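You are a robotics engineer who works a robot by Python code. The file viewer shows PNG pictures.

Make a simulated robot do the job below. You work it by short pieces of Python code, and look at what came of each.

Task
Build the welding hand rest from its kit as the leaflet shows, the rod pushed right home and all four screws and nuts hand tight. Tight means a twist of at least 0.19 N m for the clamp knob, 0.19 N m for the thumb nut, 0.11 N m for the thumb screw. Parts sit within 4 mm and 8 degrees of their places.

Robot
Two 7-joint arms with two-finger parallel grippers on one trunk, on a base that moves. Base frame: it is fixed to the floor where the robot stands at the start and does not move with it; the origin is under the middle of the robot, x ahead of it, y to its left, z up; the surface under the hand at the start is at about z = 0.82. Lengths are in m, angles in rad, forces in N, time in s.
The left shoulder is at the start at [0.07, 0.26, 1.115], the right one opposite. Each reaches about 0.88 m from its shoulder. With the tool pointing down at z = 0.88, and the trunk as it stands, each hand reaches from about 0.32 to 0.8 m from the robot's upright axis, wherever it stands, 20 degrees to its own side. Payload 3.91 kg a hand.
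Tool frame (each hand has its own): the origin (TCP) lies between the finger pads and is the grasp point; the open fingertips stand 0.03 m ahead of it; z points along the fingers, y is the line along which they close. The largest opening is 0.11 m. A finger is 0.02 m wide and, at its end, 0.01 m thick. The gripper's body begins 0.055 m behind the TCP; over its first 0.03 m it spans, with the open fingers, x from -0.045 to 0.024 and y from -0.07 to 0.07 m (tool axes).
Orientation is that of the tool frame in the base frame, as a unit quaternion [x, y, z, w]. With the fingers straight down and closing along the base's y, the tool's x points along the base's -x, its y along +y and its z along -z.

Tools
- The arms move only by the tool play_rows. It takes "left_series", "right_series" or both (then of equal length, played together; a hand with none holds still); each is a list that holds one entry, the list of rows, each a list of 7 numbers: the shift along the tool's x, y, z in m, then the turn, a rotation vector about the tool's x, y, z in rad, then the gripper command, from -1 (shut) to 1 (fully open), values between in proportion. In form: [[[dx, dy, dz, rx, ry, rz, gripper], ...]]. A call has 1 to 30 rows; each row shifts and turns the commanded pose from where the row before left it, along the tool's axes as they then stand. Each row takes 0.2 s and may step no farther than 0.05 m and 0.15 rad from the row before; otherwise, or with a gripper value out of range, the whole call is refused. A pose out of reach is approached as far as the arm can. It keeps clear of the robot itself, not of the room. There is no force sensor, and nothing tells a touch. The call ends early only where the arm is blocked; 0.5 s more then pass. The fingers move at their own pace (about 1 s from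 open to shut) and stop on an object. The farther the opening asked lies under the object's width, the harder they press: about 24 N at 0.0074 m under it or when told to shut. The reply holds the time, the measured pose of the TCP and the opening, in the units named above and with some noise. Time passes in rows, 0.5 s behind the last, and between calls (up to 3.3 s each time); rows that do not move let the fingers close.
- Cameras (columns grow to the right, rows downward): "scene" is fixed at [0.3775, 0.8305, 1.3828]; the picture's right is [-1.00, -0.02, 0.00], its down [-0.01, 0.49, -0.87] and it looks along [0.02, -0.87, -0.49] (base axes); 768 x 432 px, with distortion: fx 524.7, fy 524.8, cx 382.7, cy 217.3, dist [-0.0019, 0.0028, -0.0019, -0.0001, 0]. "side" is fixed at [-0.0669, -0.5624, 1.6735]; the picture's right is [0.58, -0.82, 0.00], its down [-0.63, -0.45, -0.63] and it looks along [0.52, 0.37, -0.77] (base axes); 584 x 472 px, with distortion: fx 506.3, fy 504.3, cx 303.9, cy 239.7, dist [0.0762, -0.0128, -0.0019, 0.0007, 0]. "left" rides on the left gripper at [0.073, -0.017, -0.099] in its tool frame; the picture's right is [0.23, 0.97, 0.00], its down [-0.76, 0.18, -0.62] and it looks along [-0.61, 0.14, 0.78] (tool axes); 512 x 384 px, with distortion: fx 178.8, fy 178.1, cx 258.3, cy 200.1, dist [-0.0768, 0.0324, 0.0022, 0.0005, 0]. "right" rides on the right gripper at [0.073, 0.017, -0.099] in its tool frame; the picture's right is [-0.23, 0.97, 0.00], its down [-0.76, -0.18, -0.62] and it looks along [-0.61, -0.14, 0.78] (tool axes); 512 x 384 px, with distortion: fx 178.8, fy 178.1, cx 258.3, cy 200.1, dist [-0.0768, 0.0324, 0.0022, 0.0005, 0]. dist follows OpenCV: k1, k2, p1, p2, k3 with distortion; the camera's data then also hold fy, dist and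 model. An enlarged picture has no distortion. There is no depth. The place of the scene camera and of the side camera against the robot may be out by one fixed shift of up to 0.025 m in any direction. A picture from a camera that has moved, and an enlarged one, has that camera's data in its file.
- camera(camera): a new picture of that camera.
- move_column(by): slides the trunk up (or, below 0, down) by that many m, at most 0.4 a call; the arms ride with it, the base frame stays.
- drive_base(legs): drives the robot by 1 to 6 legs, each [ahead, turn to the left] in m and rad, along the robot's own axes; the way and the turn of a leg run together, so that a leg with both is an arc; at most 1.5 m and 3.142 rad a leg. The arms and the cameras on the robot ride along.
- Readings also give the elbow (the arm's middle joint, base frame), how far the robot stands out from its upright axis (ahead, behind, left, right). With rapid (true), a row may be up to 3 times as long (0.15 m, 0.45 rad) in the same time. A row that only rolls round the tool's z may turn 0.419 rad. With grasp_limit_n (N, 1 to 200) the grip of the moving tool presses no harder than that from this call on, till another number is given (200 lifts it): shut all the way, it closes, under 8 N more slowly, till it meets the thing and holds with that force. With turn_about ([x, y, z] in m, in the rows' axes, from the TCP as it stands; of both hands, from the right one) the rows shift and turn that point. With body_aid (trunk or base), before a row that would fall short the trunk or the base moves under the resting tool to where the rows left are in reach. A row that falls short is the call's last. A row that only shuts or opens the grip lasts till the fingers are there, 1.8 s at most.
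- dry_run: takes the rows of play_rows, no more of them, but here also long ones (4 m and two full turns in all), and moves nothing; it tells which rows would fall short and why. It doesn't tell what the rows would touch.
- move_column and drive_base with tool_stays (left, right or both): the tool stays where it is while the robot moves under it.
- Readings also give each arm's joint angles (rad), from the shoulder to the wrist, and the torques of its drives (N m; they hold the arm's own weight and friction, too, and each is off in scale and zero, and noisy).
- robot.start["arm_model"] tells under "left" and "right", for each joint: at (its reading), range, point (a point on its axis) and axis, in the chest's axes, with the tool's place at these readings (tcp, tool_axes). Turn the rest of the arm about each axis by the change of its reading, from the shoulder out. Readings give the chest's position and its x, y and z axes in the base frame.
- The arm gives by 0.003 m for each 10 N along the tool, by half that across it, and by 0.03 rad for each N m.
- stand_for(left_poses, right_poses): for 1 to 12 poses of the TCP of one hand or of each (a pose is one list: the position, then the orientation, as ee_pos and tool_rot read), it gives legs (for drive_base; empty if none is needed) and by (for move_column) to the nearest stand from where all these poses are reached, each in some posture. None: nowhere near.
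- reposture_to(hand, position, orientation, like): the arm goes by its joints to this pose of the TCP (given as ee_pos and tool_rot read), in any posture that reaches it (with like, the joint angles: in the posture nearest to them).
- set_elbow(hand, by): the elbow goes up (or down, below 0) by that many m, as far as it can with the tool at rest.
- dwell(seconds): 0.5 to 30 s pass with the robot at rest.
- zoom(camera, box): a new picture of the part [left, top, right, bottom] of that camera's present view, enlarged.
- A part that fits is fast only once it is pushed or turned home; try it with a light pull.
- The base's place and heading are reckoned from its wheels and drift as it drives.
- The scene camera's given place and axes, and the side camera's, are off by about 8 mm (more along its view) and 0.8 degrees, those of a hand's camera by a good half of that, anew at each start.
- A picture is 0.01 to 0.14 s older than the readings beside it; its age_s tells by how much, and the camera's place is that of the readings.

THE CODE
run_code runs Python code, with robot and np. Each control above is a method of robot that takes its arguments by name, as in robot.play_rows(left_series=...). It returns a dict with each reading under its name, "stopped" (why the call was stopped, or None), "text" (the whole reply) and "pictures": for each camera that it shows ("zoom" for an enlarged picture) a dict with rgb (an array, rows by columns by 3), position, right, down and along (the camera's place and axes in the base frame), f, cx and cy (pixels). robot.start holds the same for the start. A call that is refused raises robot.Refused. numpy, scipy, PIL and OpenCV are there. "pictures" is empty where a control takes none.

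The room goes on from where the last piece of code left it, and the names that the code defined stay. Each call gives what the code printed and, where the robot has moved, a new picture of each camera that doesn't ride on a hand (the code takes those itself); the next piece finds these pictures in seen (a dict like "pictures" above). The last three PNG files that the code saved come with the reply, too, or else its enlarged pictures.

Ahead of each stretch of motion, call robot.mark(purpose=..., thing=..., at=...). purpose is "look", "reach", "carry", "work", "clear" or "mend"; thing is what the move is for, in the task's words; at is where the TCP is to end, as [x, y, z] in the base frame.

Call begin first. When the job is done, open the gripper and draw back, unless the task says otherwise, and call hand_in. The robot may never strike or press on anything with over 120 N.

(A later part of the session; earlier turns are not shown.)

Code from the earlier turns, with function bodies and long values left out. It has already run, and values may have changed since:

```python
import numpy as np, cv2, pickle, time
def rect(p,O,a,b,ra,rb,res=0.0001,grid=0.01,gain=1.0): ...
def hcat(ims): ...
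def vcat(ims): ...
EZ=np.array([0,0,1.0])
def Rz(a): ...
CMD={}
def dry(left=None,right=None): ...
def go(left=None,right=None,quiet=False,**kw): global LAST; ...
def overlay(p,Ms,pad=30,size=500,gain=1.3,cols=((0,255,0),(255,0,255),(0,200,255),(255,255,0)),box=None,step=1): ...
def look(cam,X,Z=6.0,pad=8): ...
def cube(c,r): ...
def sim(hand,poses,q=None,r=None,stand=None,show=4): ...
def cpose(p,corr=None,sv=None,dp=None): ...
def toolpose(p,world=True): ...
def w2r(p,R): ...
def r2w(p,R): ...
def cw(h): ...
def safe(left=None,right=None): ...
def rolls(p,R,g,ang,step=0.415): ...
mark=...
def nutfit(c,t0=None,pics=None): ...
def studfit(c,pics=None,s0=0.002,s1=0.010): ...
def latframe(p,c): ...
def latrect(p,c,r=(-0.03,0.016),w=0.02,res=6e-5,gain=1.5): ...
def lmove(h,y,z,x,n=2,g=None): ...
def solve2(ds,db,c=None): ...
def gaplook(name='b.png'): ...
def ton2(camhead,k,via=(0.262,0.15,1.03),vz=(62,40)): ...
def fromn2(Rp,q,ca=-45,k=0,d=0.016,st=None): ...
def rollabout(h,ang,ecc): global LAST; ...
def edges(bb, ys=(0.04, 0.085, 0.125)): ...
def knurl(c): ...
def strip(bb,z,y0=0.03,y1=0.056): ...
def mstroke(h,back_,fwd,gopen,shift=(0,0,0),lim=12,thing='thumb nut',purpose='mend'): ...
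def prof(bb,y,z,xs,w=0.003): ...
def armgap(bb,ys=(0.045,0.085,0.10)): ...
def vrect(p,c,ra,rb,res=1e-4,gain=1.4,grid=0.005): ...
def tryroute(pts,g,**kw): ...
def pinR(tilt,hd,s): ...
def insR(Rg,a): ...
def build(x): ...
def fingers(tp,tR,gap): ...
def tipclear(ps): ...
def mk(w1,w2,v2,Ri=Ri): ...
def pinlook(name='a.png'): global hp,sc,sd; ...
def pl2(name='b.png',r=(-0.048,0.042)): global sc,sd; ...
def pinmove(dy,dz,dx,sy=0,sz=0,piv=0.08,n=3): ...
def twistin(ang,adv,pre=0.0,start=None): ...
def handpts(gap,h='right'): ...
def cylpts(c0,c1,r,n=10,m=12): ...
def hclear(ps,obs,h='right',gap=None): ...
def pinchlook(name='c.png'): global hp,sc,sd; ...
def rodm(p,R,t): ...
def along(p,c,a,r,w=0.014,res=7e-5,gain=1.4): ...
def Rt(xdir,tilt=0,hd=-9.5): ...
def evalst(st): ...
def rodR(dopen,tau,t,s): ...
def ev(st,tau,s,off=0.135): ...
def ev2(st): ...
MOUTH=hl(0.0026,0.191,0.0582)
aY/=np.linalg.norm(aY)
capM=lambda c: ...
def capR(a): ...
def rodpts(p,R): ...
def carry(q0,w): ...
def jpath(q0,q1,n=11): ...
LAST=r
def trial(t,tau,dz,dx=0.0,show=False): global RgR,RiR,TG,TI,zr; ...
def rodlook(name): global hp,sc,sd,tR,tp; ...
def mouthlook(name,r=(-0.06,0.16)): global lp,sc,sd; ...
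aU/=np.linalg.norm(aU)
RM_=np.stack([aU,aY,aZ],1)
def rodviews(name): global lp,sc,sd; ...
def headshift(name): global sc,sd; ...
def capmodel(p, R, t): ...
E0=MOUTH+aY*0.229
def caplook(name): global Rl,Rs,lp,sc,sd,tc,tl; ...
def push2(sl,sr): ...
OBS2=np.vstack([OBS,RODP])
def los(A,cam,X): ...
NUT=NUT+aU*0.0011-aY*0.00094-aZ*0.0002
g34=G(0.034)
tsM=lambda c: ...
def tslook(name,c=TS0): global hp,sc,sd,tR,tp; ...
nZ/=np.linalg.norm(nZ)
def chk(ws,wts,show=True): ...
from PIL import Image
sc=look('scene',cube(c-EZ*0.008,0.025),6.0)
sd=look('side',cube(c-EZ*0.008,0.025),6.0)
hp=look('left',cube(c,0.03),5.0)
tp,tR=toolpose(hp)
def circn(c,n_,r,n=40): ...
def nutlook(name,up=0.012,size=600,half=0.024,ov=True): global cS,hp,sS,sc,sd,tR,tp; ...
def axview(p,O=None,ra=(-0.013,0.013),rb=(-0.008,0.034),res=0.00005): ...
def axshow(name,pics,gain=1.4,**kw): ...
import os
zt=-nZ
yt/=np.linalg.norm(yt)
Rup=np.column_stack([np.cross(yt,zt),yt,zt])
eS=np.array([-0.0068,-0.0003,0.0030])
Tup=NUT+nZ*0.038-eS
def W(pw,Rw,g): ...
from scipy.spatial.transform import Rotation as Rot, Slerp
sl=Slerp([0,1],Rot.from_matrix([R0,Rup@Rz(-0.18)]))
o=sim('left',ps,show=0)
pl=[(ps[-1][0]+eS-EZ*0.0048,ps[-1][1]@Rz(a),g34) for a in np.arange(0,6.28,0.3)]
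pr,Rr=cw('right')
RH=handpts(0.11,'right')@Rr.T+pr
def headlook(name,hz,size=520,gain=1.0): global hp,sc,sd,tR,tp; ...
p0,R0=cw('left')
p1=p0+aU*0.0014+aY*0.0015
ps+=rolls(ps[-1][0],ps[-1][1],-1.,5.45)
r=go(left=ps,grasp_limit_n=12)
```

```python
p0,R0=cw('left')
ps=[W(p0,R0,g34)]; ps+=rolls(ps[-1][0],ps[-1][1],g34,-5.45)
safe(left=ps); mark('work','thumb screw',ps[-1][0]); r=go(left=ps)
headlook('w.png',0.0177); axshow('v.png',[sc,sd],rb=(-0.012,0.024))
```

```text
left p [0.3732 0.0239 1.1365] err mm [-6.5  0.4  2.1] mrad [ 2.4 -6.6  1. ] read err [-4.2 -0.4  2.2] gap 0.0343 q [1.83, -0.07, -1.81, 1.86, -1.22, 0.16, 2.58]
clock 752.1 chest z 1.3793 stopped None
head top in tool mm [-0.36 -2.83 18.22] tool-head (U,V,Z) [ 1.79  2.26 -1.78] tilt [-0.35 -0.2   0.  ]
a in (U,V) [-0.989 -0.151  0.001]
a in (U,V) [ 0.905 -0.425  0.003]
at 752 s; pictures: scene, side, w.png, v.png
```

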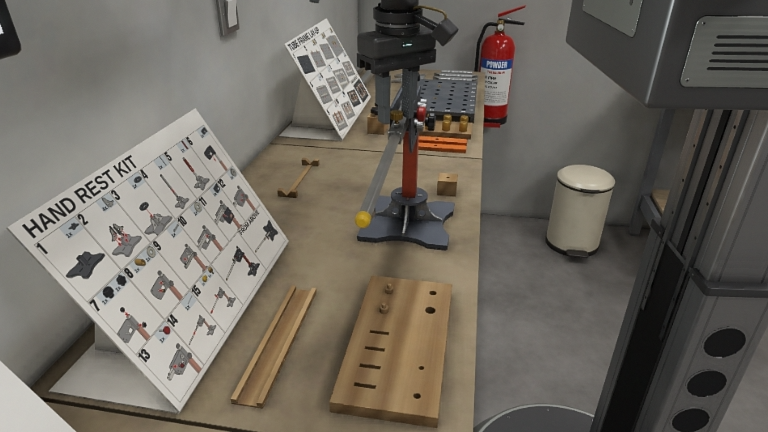

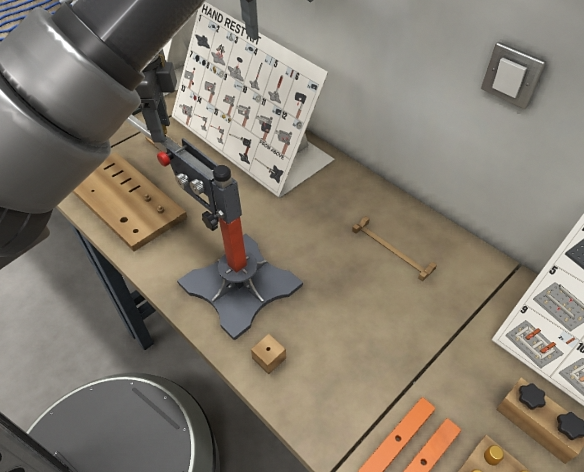

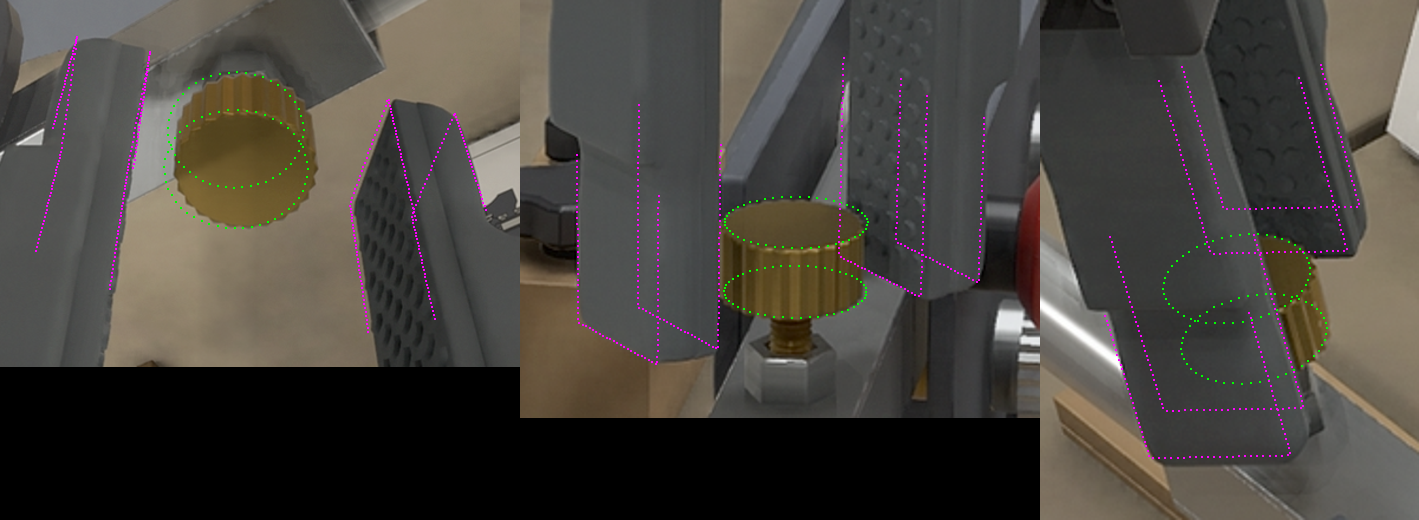

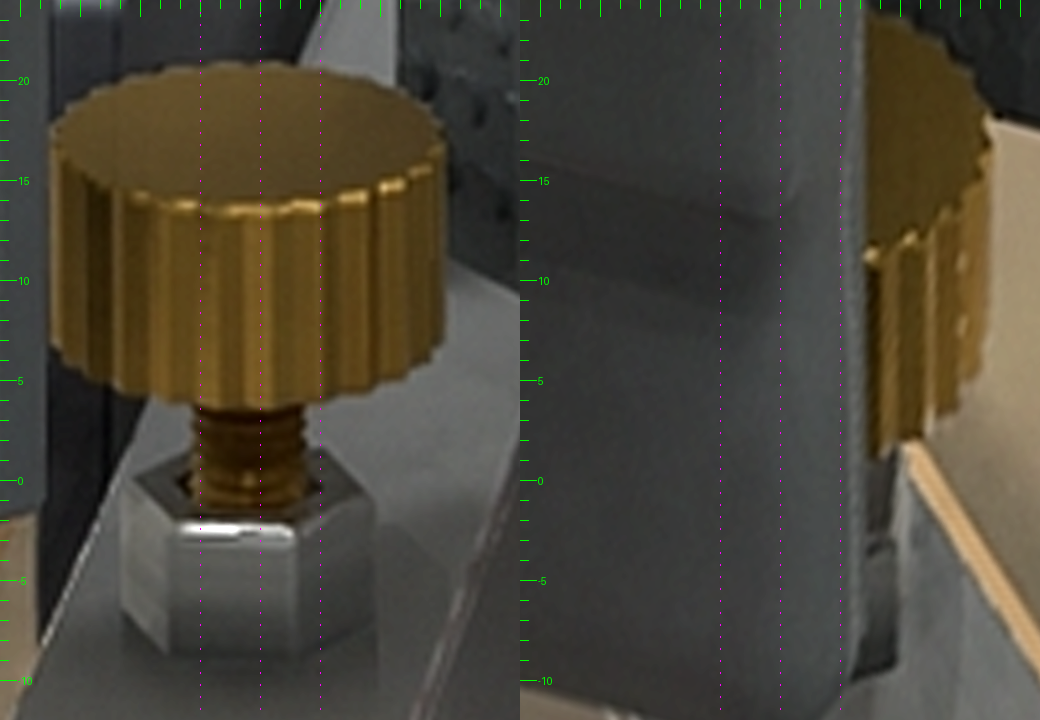

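```python
im=headshift('')
rp=robot.camera(camera='right')['pictures']['right']['rgb']
vcat([im,Image.fromarray(rp)]).save('v.png')
```

```text
at 752 s; pictures: v.png
```

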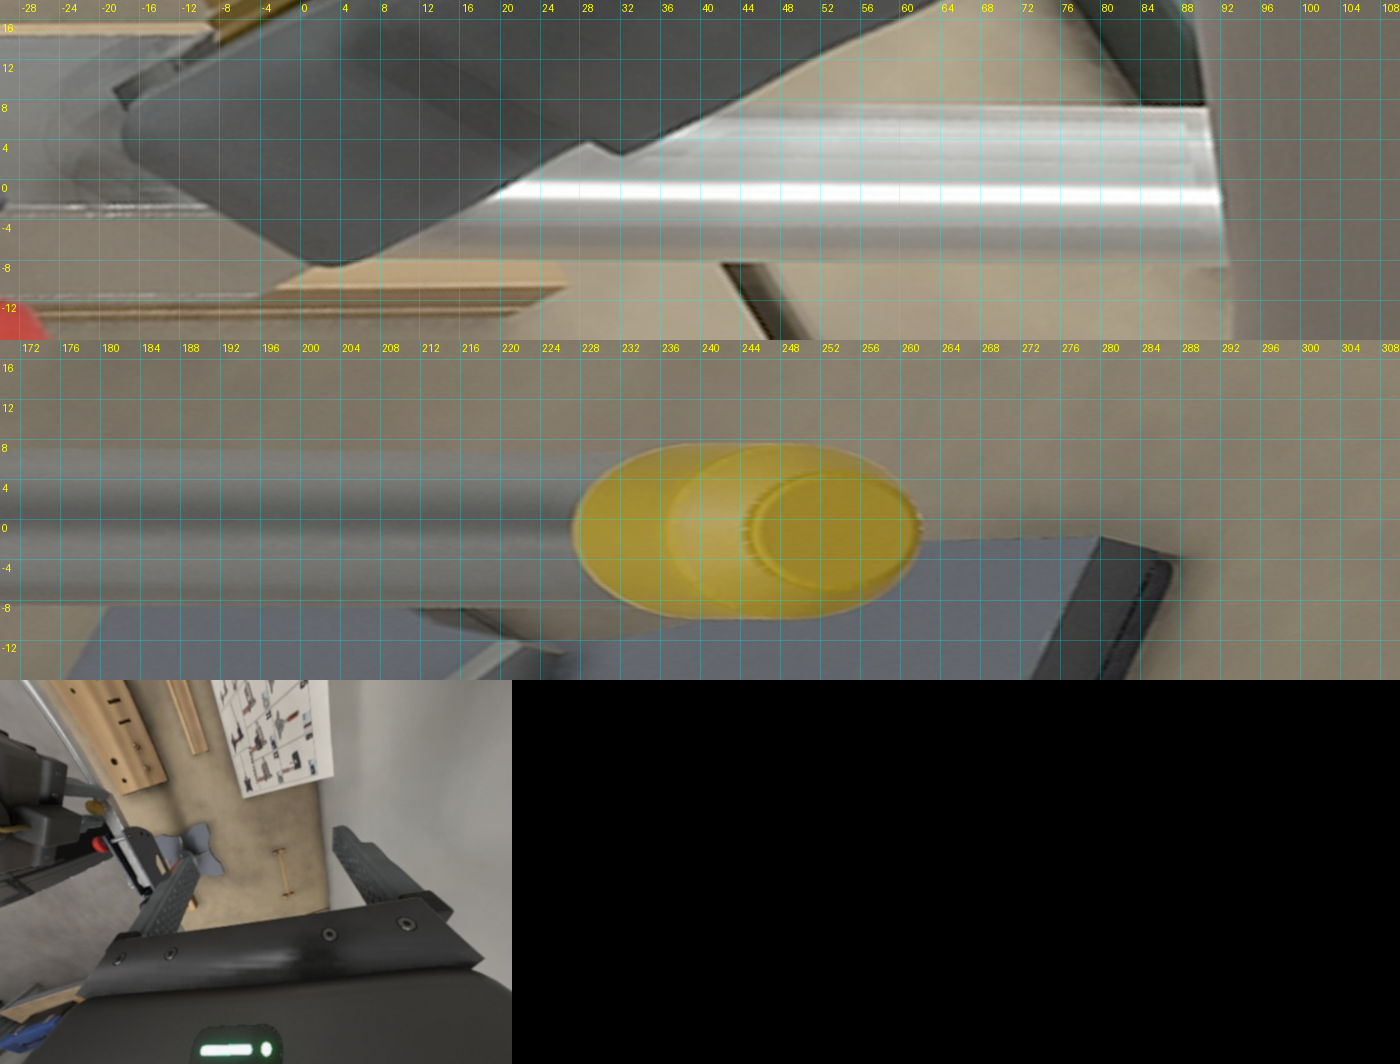

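```python
import glob,time
print([(f,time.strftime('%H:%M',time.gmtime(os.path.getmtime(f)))) for f in sorted(glob.glob('*.png'),key=os.path.getmtime)[-14:]])
p0,R0=cw('left'); cp=np.array([0.073,-0.017,-0.099]); Rc=np.array([[0.23,0.97,0],[-0.76,0.18,-0.62],[-0.61,0.14,0.78]])
for a in np.arange(0,5.5,0.415):
    R=R0@Rz(a); out=[]
    for X in (E0,MOUTH):
        v=Rc@(R.T@(X-(p0+eS))-cp); out.append(np.round(258.3+178.8*v[0]/v[2])); out.append(np.round(200+178.1*v[1]/v[2]))
    print(round(a,2),out)
```

```text
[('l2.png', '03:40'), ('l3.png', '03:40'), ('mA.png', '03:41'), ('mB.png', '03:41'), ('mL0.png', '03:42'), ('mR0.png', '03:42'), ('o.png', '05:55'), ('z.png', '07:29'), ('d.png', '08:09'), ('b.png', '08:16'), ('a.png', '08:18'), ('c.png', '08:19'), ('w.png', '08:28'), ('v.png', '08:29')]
0.0 [np.float64(720.0), np.float64(-104.0), np.float64(274.0), np.float64(149.0)]
0.42 [np.float64(957.0), np.float64(-786.0), np.float64(267.0), np.float64(144.0)]
0.83 [np.float64(924.0), np.float64(-3236.0), np.float64(259.0), np.float64(142.0)]
1.24 [np.float64(-485.0), np.float64(-2631.0), np.float64(250.0), np.float64(143.0)]
1.66 [np.float64(-382.0), np.float64(-601.0), np.float64(243.0), np.float64(148.0)]
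2.07 [np.float64(-169.0), np.float64(-52.0), np.float64(239.0), np.float64(155.0)]
2.49 [np.float64(-32.0), np.float64(139.0), np.float64(238.0), np.float64(162.0)]
2.9 [np.float64(64.0), np.float64(223.0), np.float64(241.0), np.float64(169.0)]
3.32 [np.float64(137.0), np.float64(263.0), np.float64(246.0), np.float64(175.0)]
3.74 [np.float64(200.0), np.float64(283.0), np.float64(253.0), np.float64(178.0)]
4.15 [np.float64(258.0), np.float64(289.0), np.float64(260.0), np.float64(178.0)]
4.56 [np.float64(316.0), np.float64(283.0), np.float64(268.0), np.float64(176.0)]
4.98 [np.float64(380.0), np.float64(264.0), np.float64(274.0), np.float64(172.0)]
5.4 [np.float64(455.0), np.float64(223.0), np.float64(277.0), np.float64(165.0)]
at 752 s; pictures: none, as the robot has not moved
```

```python
def feedrolls(p,R,ang,feed,g=-1.):
    n=int(np.ceil(abs(ang)/0.415-1e-6)); return [(p,R@Rz(ang*(i+1)/n),g) for i in range(n)]
p0,R0=cw('left')
p1=p0-aU*0.0010-aY*0.0008
ps=[W(p1,R0,g34),W(p1,R0,-1.)]
ps+=rolls(ps[-1][0],ps[-1][1],-1.,5.45)
safe(left=ps); mark('work','thumb screw',ps[-1][0]); r=go(left=ps,grasp_limit_n=12); print(np.round(r['left_joint torques'],2))
lp=look('left',cube(E0+aY*0.01,0.03),6.0); lm=look('left',cube(MOUTH,0.03),6.0); sc=look('scene',cube(E0+aY*0.01,0.03),6.0)
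ims=[]
for p,rr in ((lp,(0.17,0.31)),(sc,(0.17,0.31)),(lm,(-0.05,0.09))):
    cam=cpose(p)[1]; n=np.cross(aY,MOUTH-cam); n/=np.linalg.norm(n)
    if n@aU<0: n=-n
    print(np.round(RM_.T@n,3),np.round(RM_.T@(cam-E0)*1000))
    ims.append(rect(p,MOUTH,aY,n,rr,(-0.016,0.016),res=1e-4,grid=0.004,gain=1.4))
vcat(ims).save('v.png')
```

```text
left p [0.3721 0.0223 1.1363] err mm [-6.4 -0.5  1.9] mrad [ 3.8 -4.4  0.3] read err [-5.8  0.4  1.6] gap 0.0185 q [2.11, -0.19, -2.17, 1.9, -0.72, 0.28, -2.73]
clock 756.6 chest z 1.3791 stopped None
[19.06  4.49  5.67 -2.92  0.03  0.1   0.02]
[0.896 0.    0.445] [ -74. -271.  149.]
[0.94  0.    0.342] [-116.  521.  318.]
[0.896 0.    0.445] [ -74. -271.  149.]
at 757 s; pictures: scene, side, v.png
```

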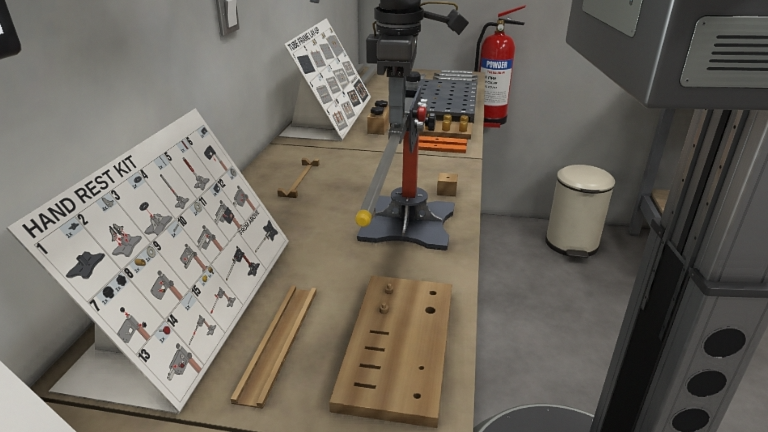

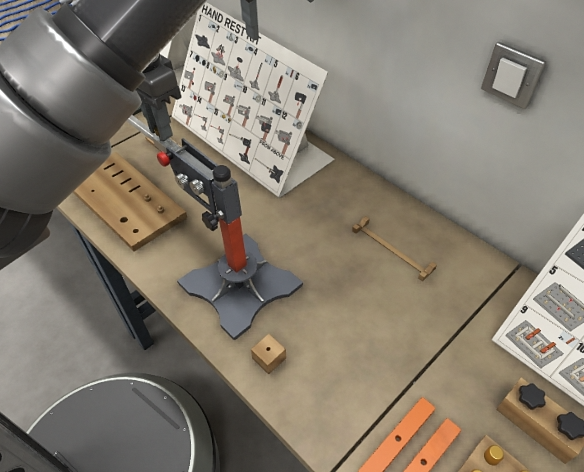

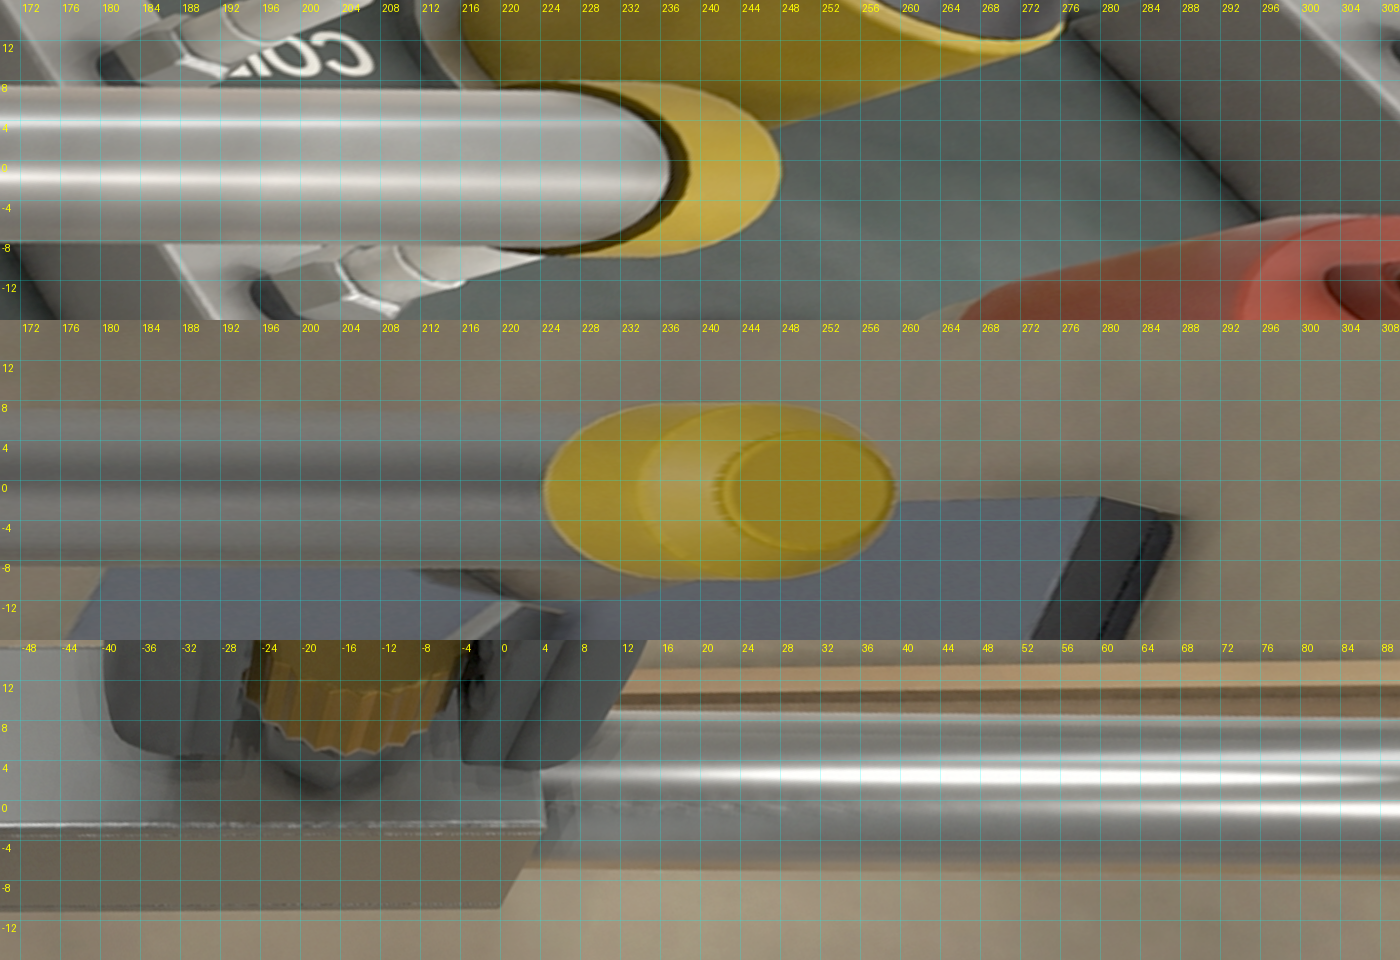

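```python
ims=[Image.open(f).convert('RGB') for f in ('d.png','b.png','a.png','c.png')]
print([i.size for i in ims])
ims=[i.resize((700,int(i.size[1]*700/i.size[0]))) for i in ims]
vcat([hcat(ims[:2]),hcat(ims[2:])]).save('v.png')
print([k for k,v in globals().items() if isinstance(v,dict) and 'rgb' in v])
```

```text
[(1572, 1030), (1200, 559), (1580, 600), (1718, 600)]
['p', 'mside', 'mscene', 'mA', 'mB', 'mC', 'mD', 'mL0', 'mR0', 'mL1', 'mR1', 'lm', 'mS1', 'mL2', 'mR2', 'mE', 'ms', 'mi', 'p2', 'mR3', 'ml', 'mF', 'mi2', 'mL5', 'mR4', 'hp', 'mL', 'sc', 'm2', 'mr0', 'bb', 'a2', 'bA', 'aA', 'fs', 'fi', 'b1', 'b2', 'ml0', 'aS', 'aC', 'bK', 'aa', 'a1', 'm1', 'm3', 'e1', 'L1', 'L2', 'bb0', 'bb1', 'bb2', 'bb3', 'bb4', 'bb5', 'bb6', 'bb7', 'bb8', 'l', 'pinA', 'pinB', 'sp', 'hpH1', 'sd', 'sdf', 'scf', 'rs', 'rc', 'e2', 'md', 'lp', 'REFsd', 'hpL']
at 757 s; pictures: v.png
```

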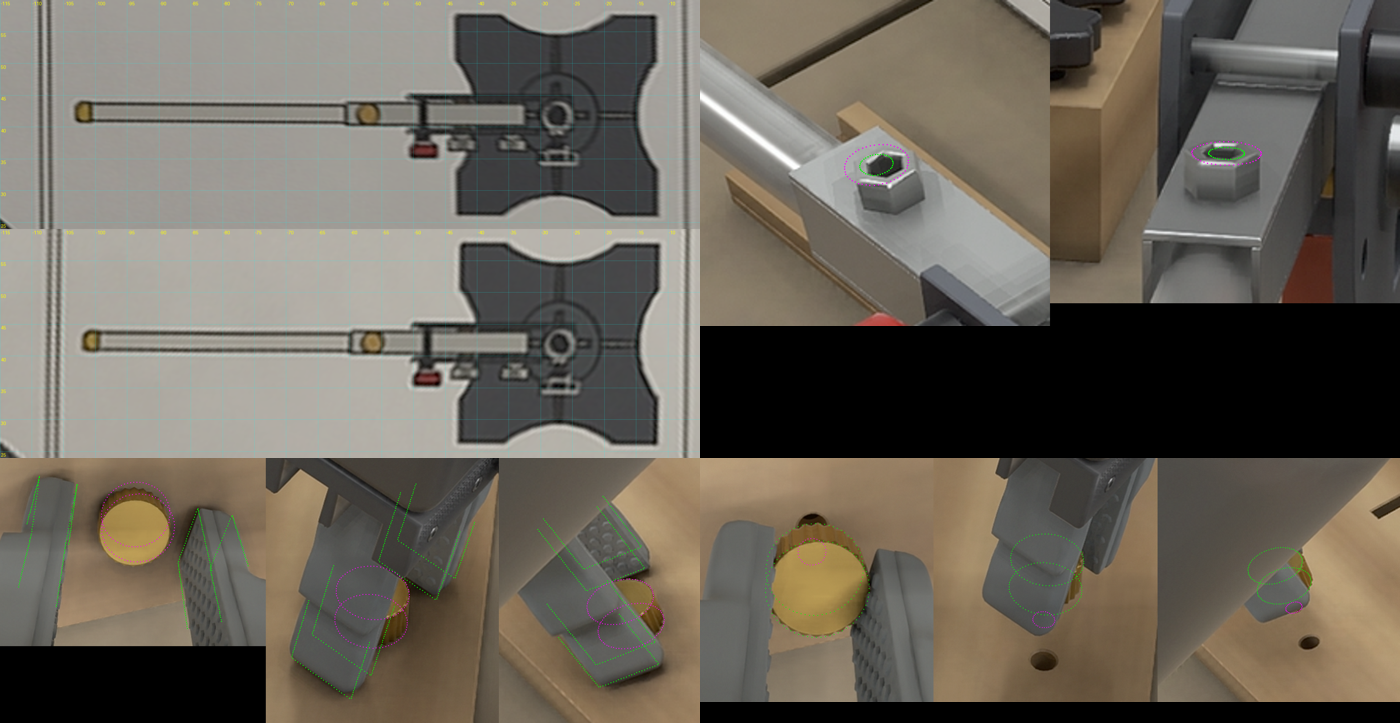

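```python
def rodstrips(pics,name):
    ims=[]
    for p,rr in pics:
        cam=cpose(p)[1]; n=np.cross(aY,MOUTH-cam); n/=np.linalg.norm(n)
        if n@aU<0: n=-n
        print(np.round(RM_.T@n,3),np.round(RM_.T@(cam-E0)*1000))
        ims.append(rect(p,MOUTH,aY,n,rr,(-0.016,0.016),res=1e-4,grid=0.004,gain=1.4))
    vcat(ims).save(name)
p0,R0=cw('left')
ps=[W(p0,R0,g34)]; ps+=rolls(ps[-1][0],ps[-1][1],g34,-2.49)
safe(left=ps); mark('work','thumb screw',ps[-1][0]); r=go(left=ps)
lp2=look('left',cube(E0+aY*0.01,0.03),6.0); lm2=look('left',cube(MOUTH,0.03),6.0); sc=look('scene',cube(E0+aY*0.01,0.03),6.0); sd=look('side',cube(MOUTH+aY*0.02,0.06),6.0)
rodstrips([(lp2,(0.17,0.31)),(sc,(0.17,0.31)),(lm2,(-0.05,0.09)),(sd,(-0.05,0.09))],'v.png')
```

```text
left p [0.3698 0.0221 1.1365] err mm [-8.8 -0.7  2.1] mrad [ 1.2 -3.8  5.5] read err [-8.4  0.2  2. ] gap 0.0336 q [1.93, -0.1, -1.93, 1.88, -1.05, 0.21, -0.32]
clock 758.8 chest z 1.3771 stopped None
[ 0.897 -0.    -0.442] [  74. -275.  150.]
[0.94  0.    0.342] [-116.  521.  318.]
[ 0.897 -0.    -0.442] [  74. -275.  150.]
[0.871 0.    0.491] [-324. -937.  575.]
at 759 s; pictures: scene, side, v.png
```

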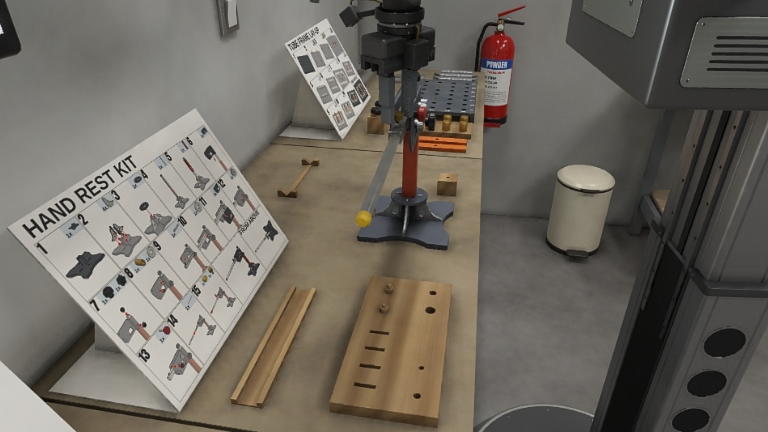

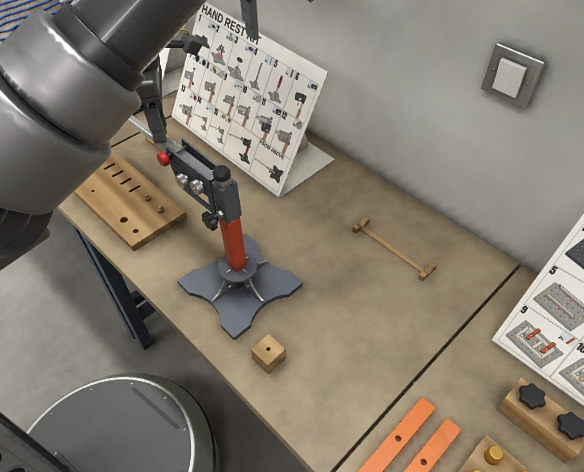

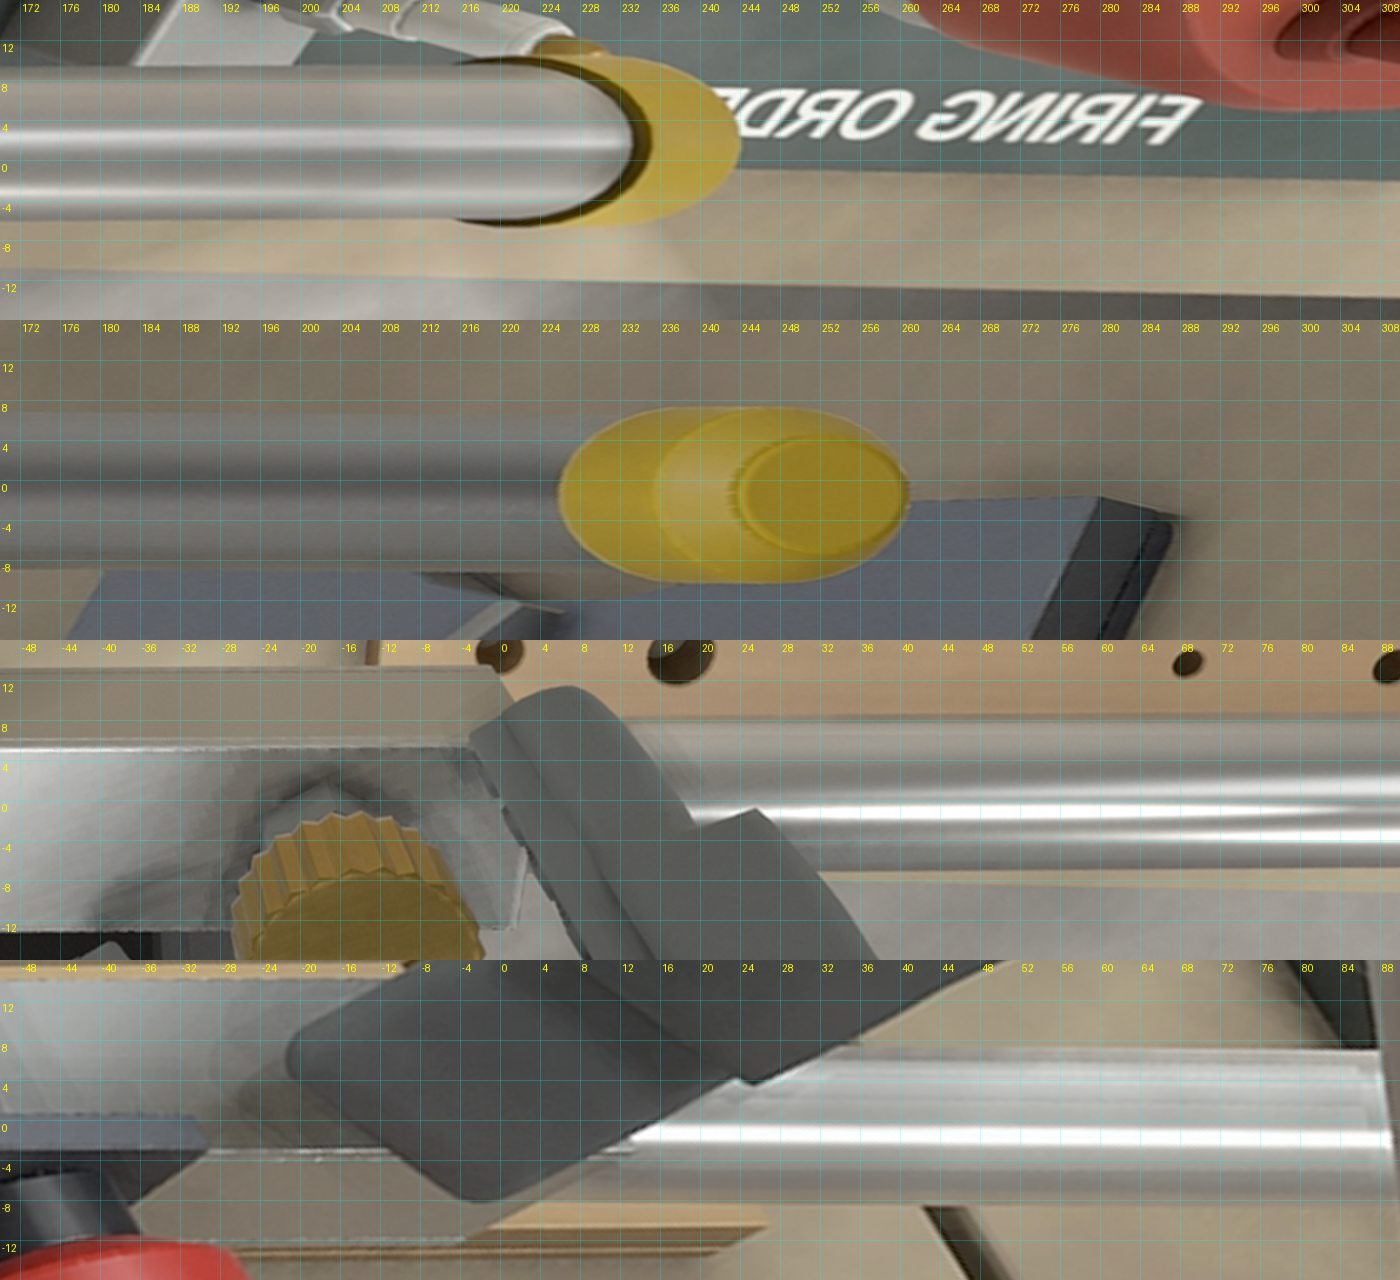

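```python
p0,R0=cw('left')
ps=rolls(*W(p0,R0,g34),-2.96)
p1,R1=r2w(ps[-1][0],ps[-1][1])
ps+=[W(p1-nZ*0.0006,R1,g34),W(p1-nZ*0.0006,R1,-1.)]
ps+=rolls(ps[-1][0],ps[-1][1],-1.,5.45)
safe(left=ps); mark('work','thumb screw',ps[-1][0]); r=go(left=ps,grasp_limit_n=12); print(np.round(r['left_joint torques'],2))
headlook('w.png',0.016); axshow('v.png',[sc,sd],rb=(-0.012,0.024))
```

```text
left p [0.3717 0.0223 1.1362] err mm [-6.9 -0.6  2.4] mrad [ 4.9 -5.7 -1.7] read err [-6.8 -0.5  0.7] gap 0.0182 q [2.13, -0.2, -2.19, 1.9, -0.69, 0.29, -2.73]
clock 765.0 chest z 1.3773 stopped None
[18.42  4.05  5.41 -2.21  0.35  0.17 -0.03]
head top in tool mm [ 0.52 -0.43 19.62] tool-head (U,V,Z) [ 0.52  0.48 -0.38] tilt [-0.27 -0.34  0.  ]
a in (U,V) [-0.989 -0.151  0.001]
a in (U,V) [ 0.905 -0.425  0.003]
at 765 s; pictures: scene, side, w.png, v.png
```

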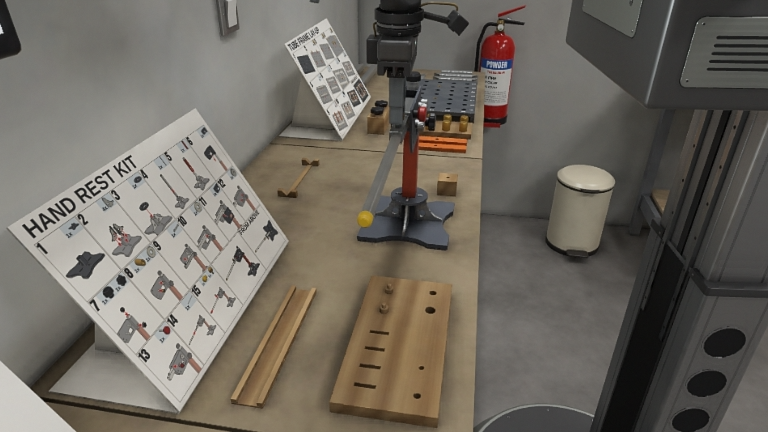

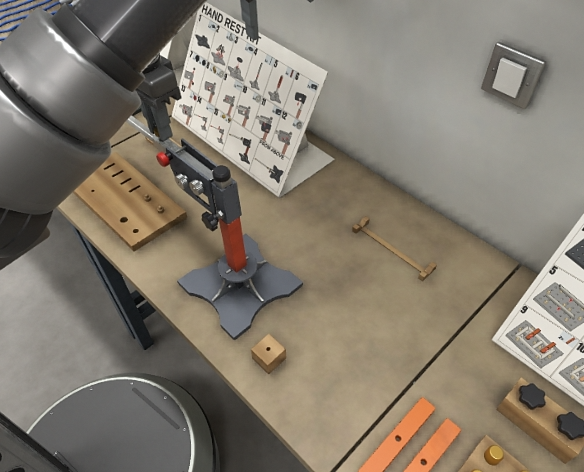

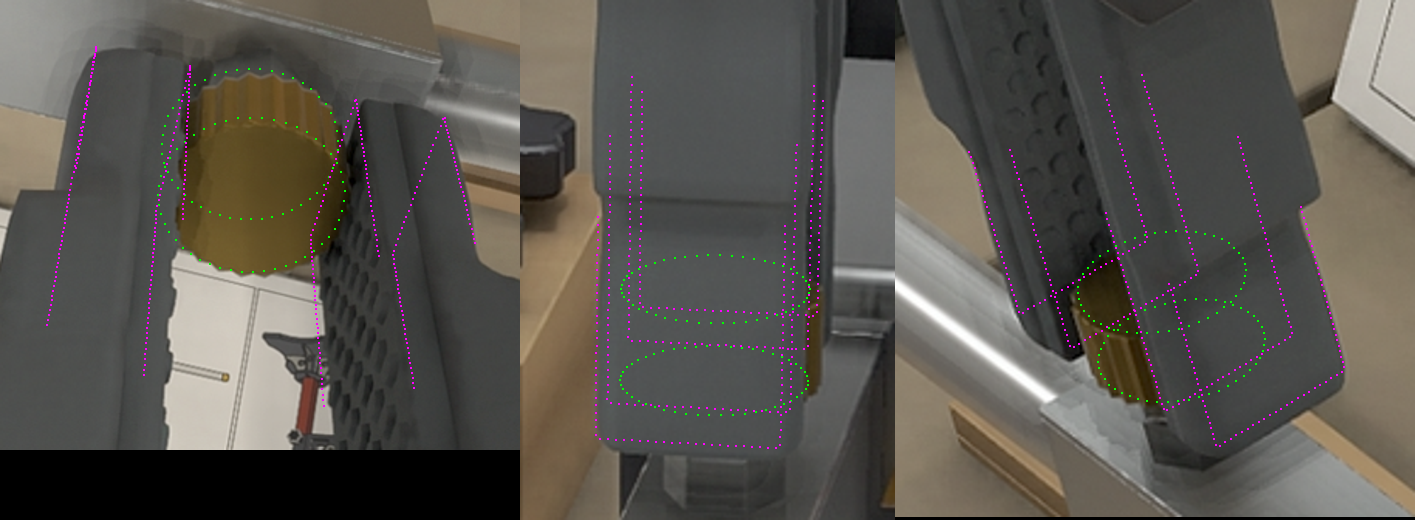

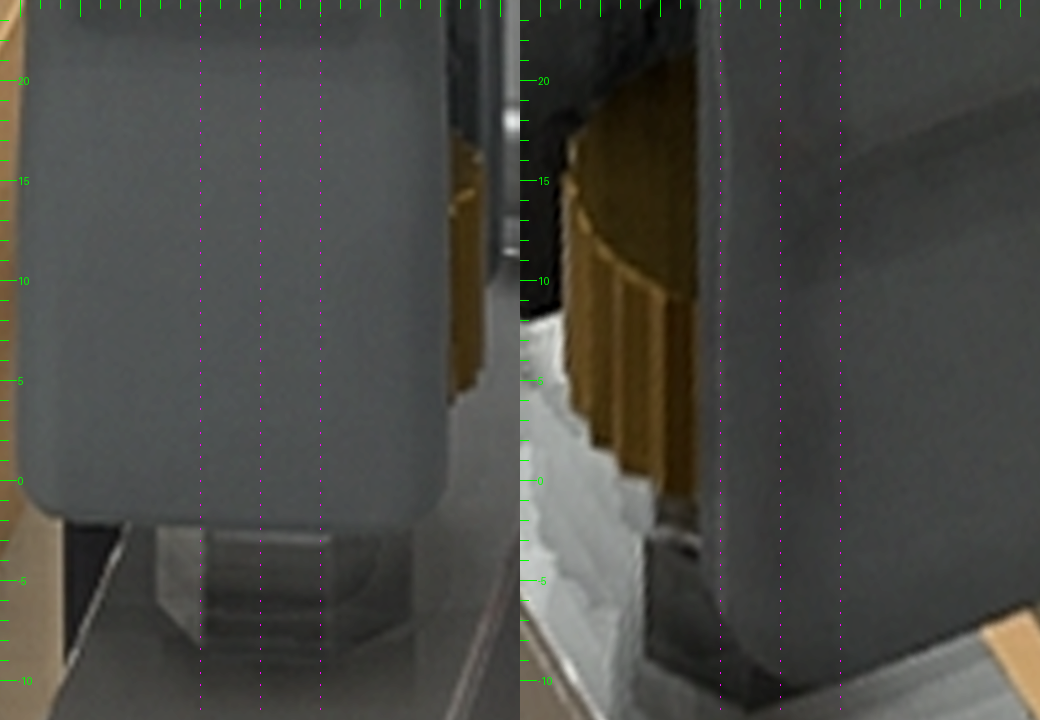

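```python
def tsstroke(back_,fwd,d,lim):
    p0,R0=cw('left')
    ps=[W(p0,R0,g34)]; 
    if np.any(d): ps.append(W(p0+d,R0,g34))
    ps+=rolls(ps[-1][0],ps[-1][1],g34,-back_)
    ps.append((ps[-1][0],ps[-1][1],-1.))
    if fwd: ps+=rolls(ps[-1][0],ps[-1][1],-1.,fwd)
    safe(left=ps); mark('work','thumb screw',ps[-1][0]); r=go(left=ps,grasp_limit_n=lim); print(np.round(r['left_joint torques'],2)); return r
r=tsstroke(5.45,5.45,aU*0.0005-nZ*0.0008,12)
headlook('w.png',0.015); axshow('v.png',[sc,sd],rb=(-0.012,0.024))
```

```text
left p [0.372  0.0228 1.1357] err mm [-7.   0.1  2.7] mrad [ 3.2 -3.2  0.5] read err [-5.5 -1.8  2.7] gap 0.0185 q [2.11, -0.19, -2.16, 1.9, -0.73, 0.29, -2.74]
clock 774.2 chest z 1.3779 stopped None
[20.03  5.61  5.23 -3.21 -0.22  0.24  0.  ]
head top in tool mm [ 0.76 -0.95 20.15] tool-head (U,V,Z) [0.72 1.   0.14] tilt [-0.15 -0.21  0.  ]
a in (U,V) [-0.989 -0.151  0.001]
a in (U,V) [ 0.905 -0.425  0.003]
at 774 s; pictures: scene, side, w.png, v.png
```

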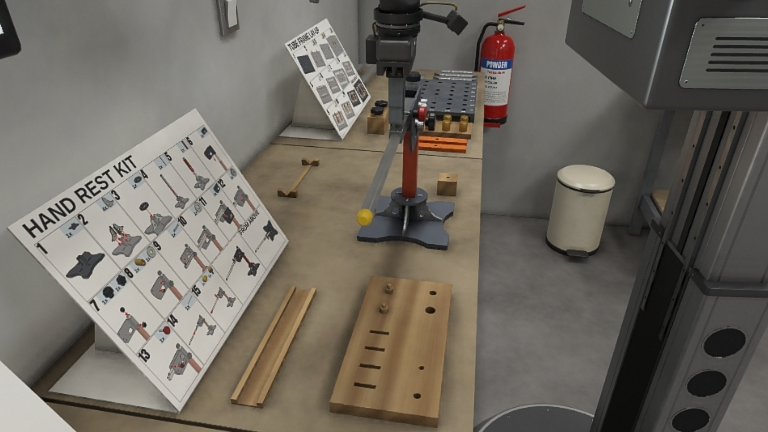

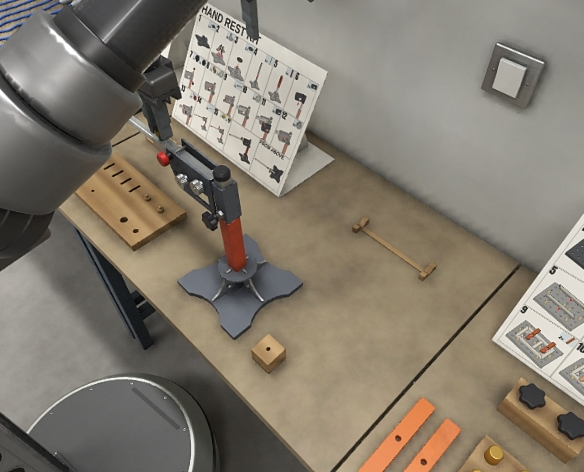

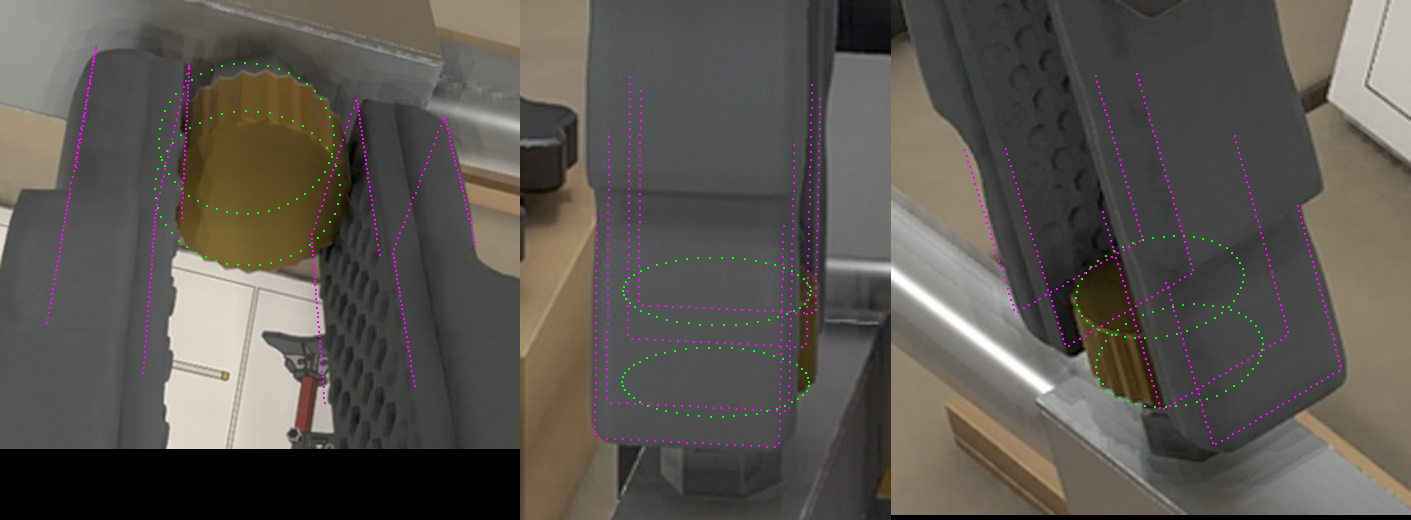

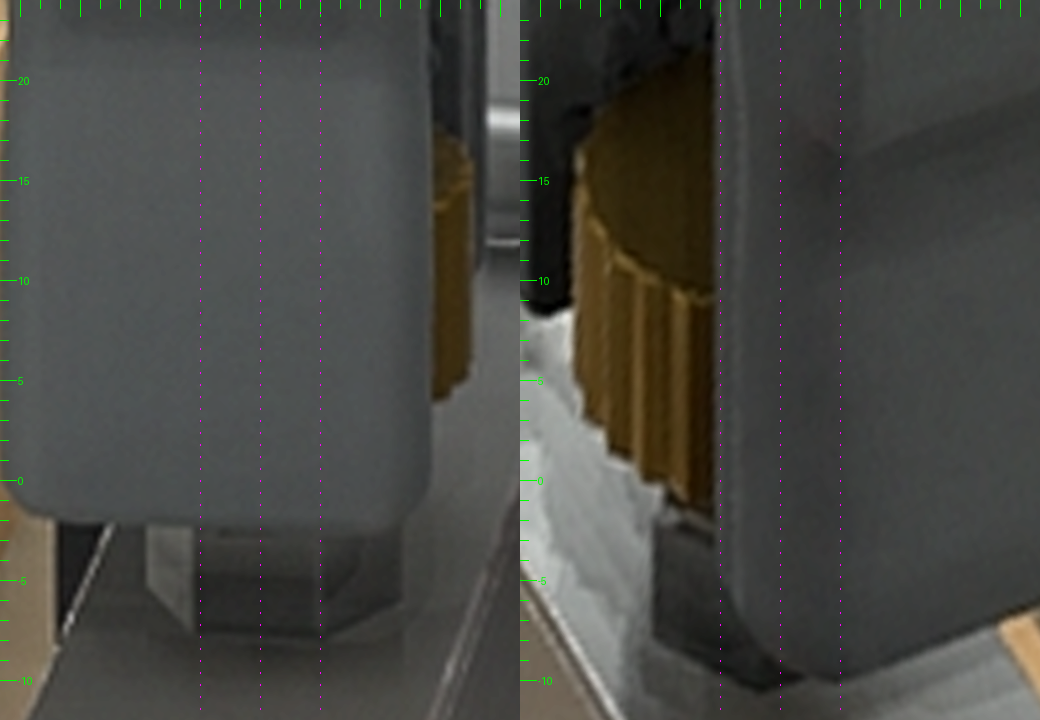

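```python
r=tsstroke(5.45,2.9,-nZ*0.0014,12)
headlook('w.png',0.0145); axshow('v.png',[sc,sd],rb=(-0.012,0.024))
```

```text
left p [0.3726 0.0227 1.1356] err mm [-6.4  0.   3.9] mrad [ 4.1 -4.3 -0.6] read err [-7.  -0.2  2.2] gap 0.0187 q [2.01, -0.14, -2.05, 1.88, -0.9, 0.25, -0.24]
clock 780.7 chest z 1.3787 stopped None
[19.91  3.19  6.43 -3.42  0.01 -0.04 -0.01]
head top in tool mm [-0.62  1.61 20.45] tool-head (U,V,Z) [1.38 1.08 0.45] tilt [-0.2  -0.27  0.  ]
a in (U,V) [-0.989 -0.151  0.001]
a in (U,V) [ 0.905 -0.425  0.003]
at 781 s; pictures: scene, side, w.png, v.png
```

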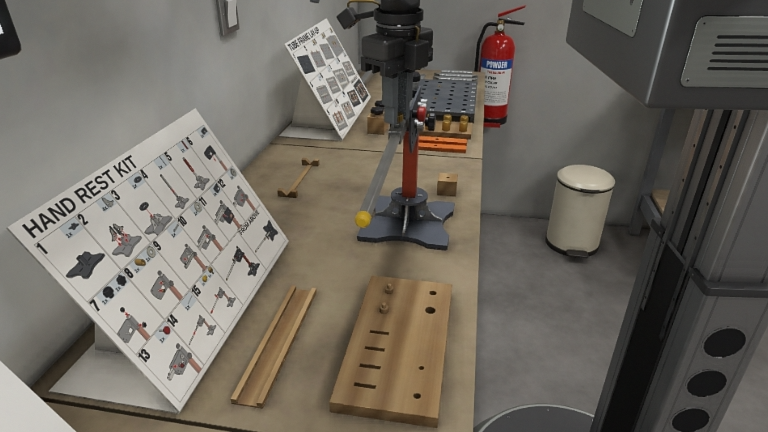

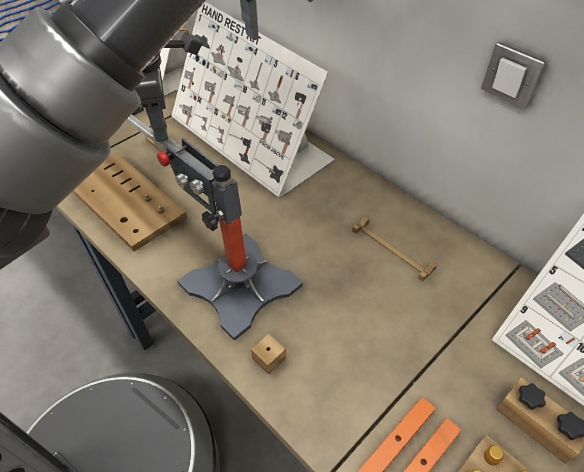

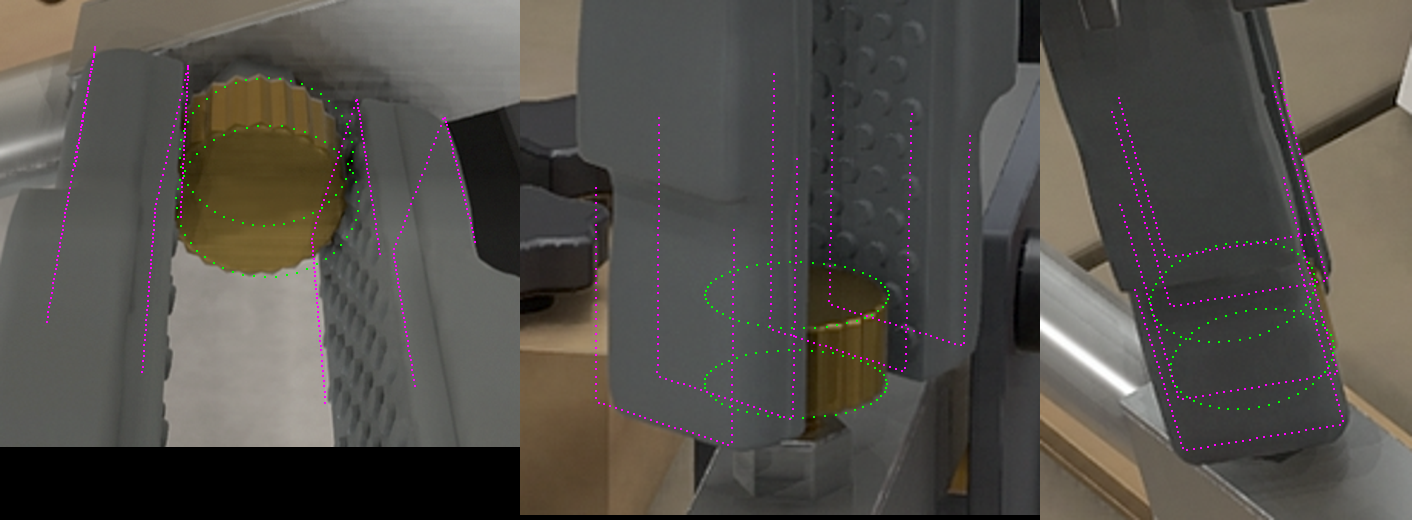

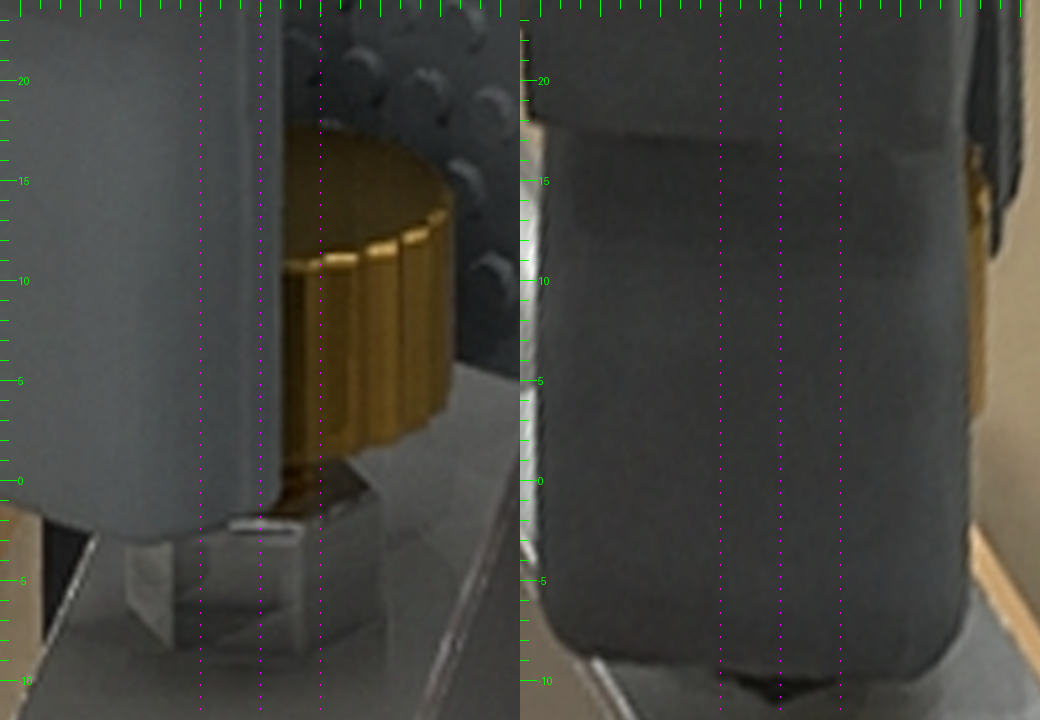

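```python
def turnon(a,lim=None):
    p,R,g=CMD['left']; ps=rolls(p,R,-1.,a); mark('work','thumb screw',p)
    r=go(left=ps,**({} if lim is None else dict(grasp_limit_n=lim))); print(np.round(r['left_joint torques'],2)); return r
hpA=hp
r=turnon(2.55)
headlook('w.png',0.0142); os.remove('w.png')
def headpair(name,A,B):
    ims=[]
    for p in (A,B):
        tp,tR=toolpose(p); ims.append(rect(p,tp+tR[:,2]*0.0205,tR[:,1],tR[:,0],(-0.016,0.016),(-0.016,0.02),res=5e-5,grid=0.004,gain=1.6))
    hcat(ims).save(name)
headpair('v.png',hpA,hp)
```

```text
left p [0.3725 0.0231 1.1335] err mm [-6.5  0.4  1.9] mrad [ 4.1 -3.6  2.7] read err [-6.6 -0.3  1.9] gap 0.0187 q [2.12, -0.2, -2.19, 1.9, -0.69, 0.29, -2.73]
clock 783.1 chest z 1.3784 stopped None
[18.54  5.54  4.45 -3.83 -0.09 -0.16 -0.03]
head top in tool mm [ 1.25 -1.37 18.69] tool-head (U,V,Z) [ 1.2   1.45 -1.31] tilt [-0.17 -0.27  0.  ]
at 783 s; pictures: scene, side, v.png
```

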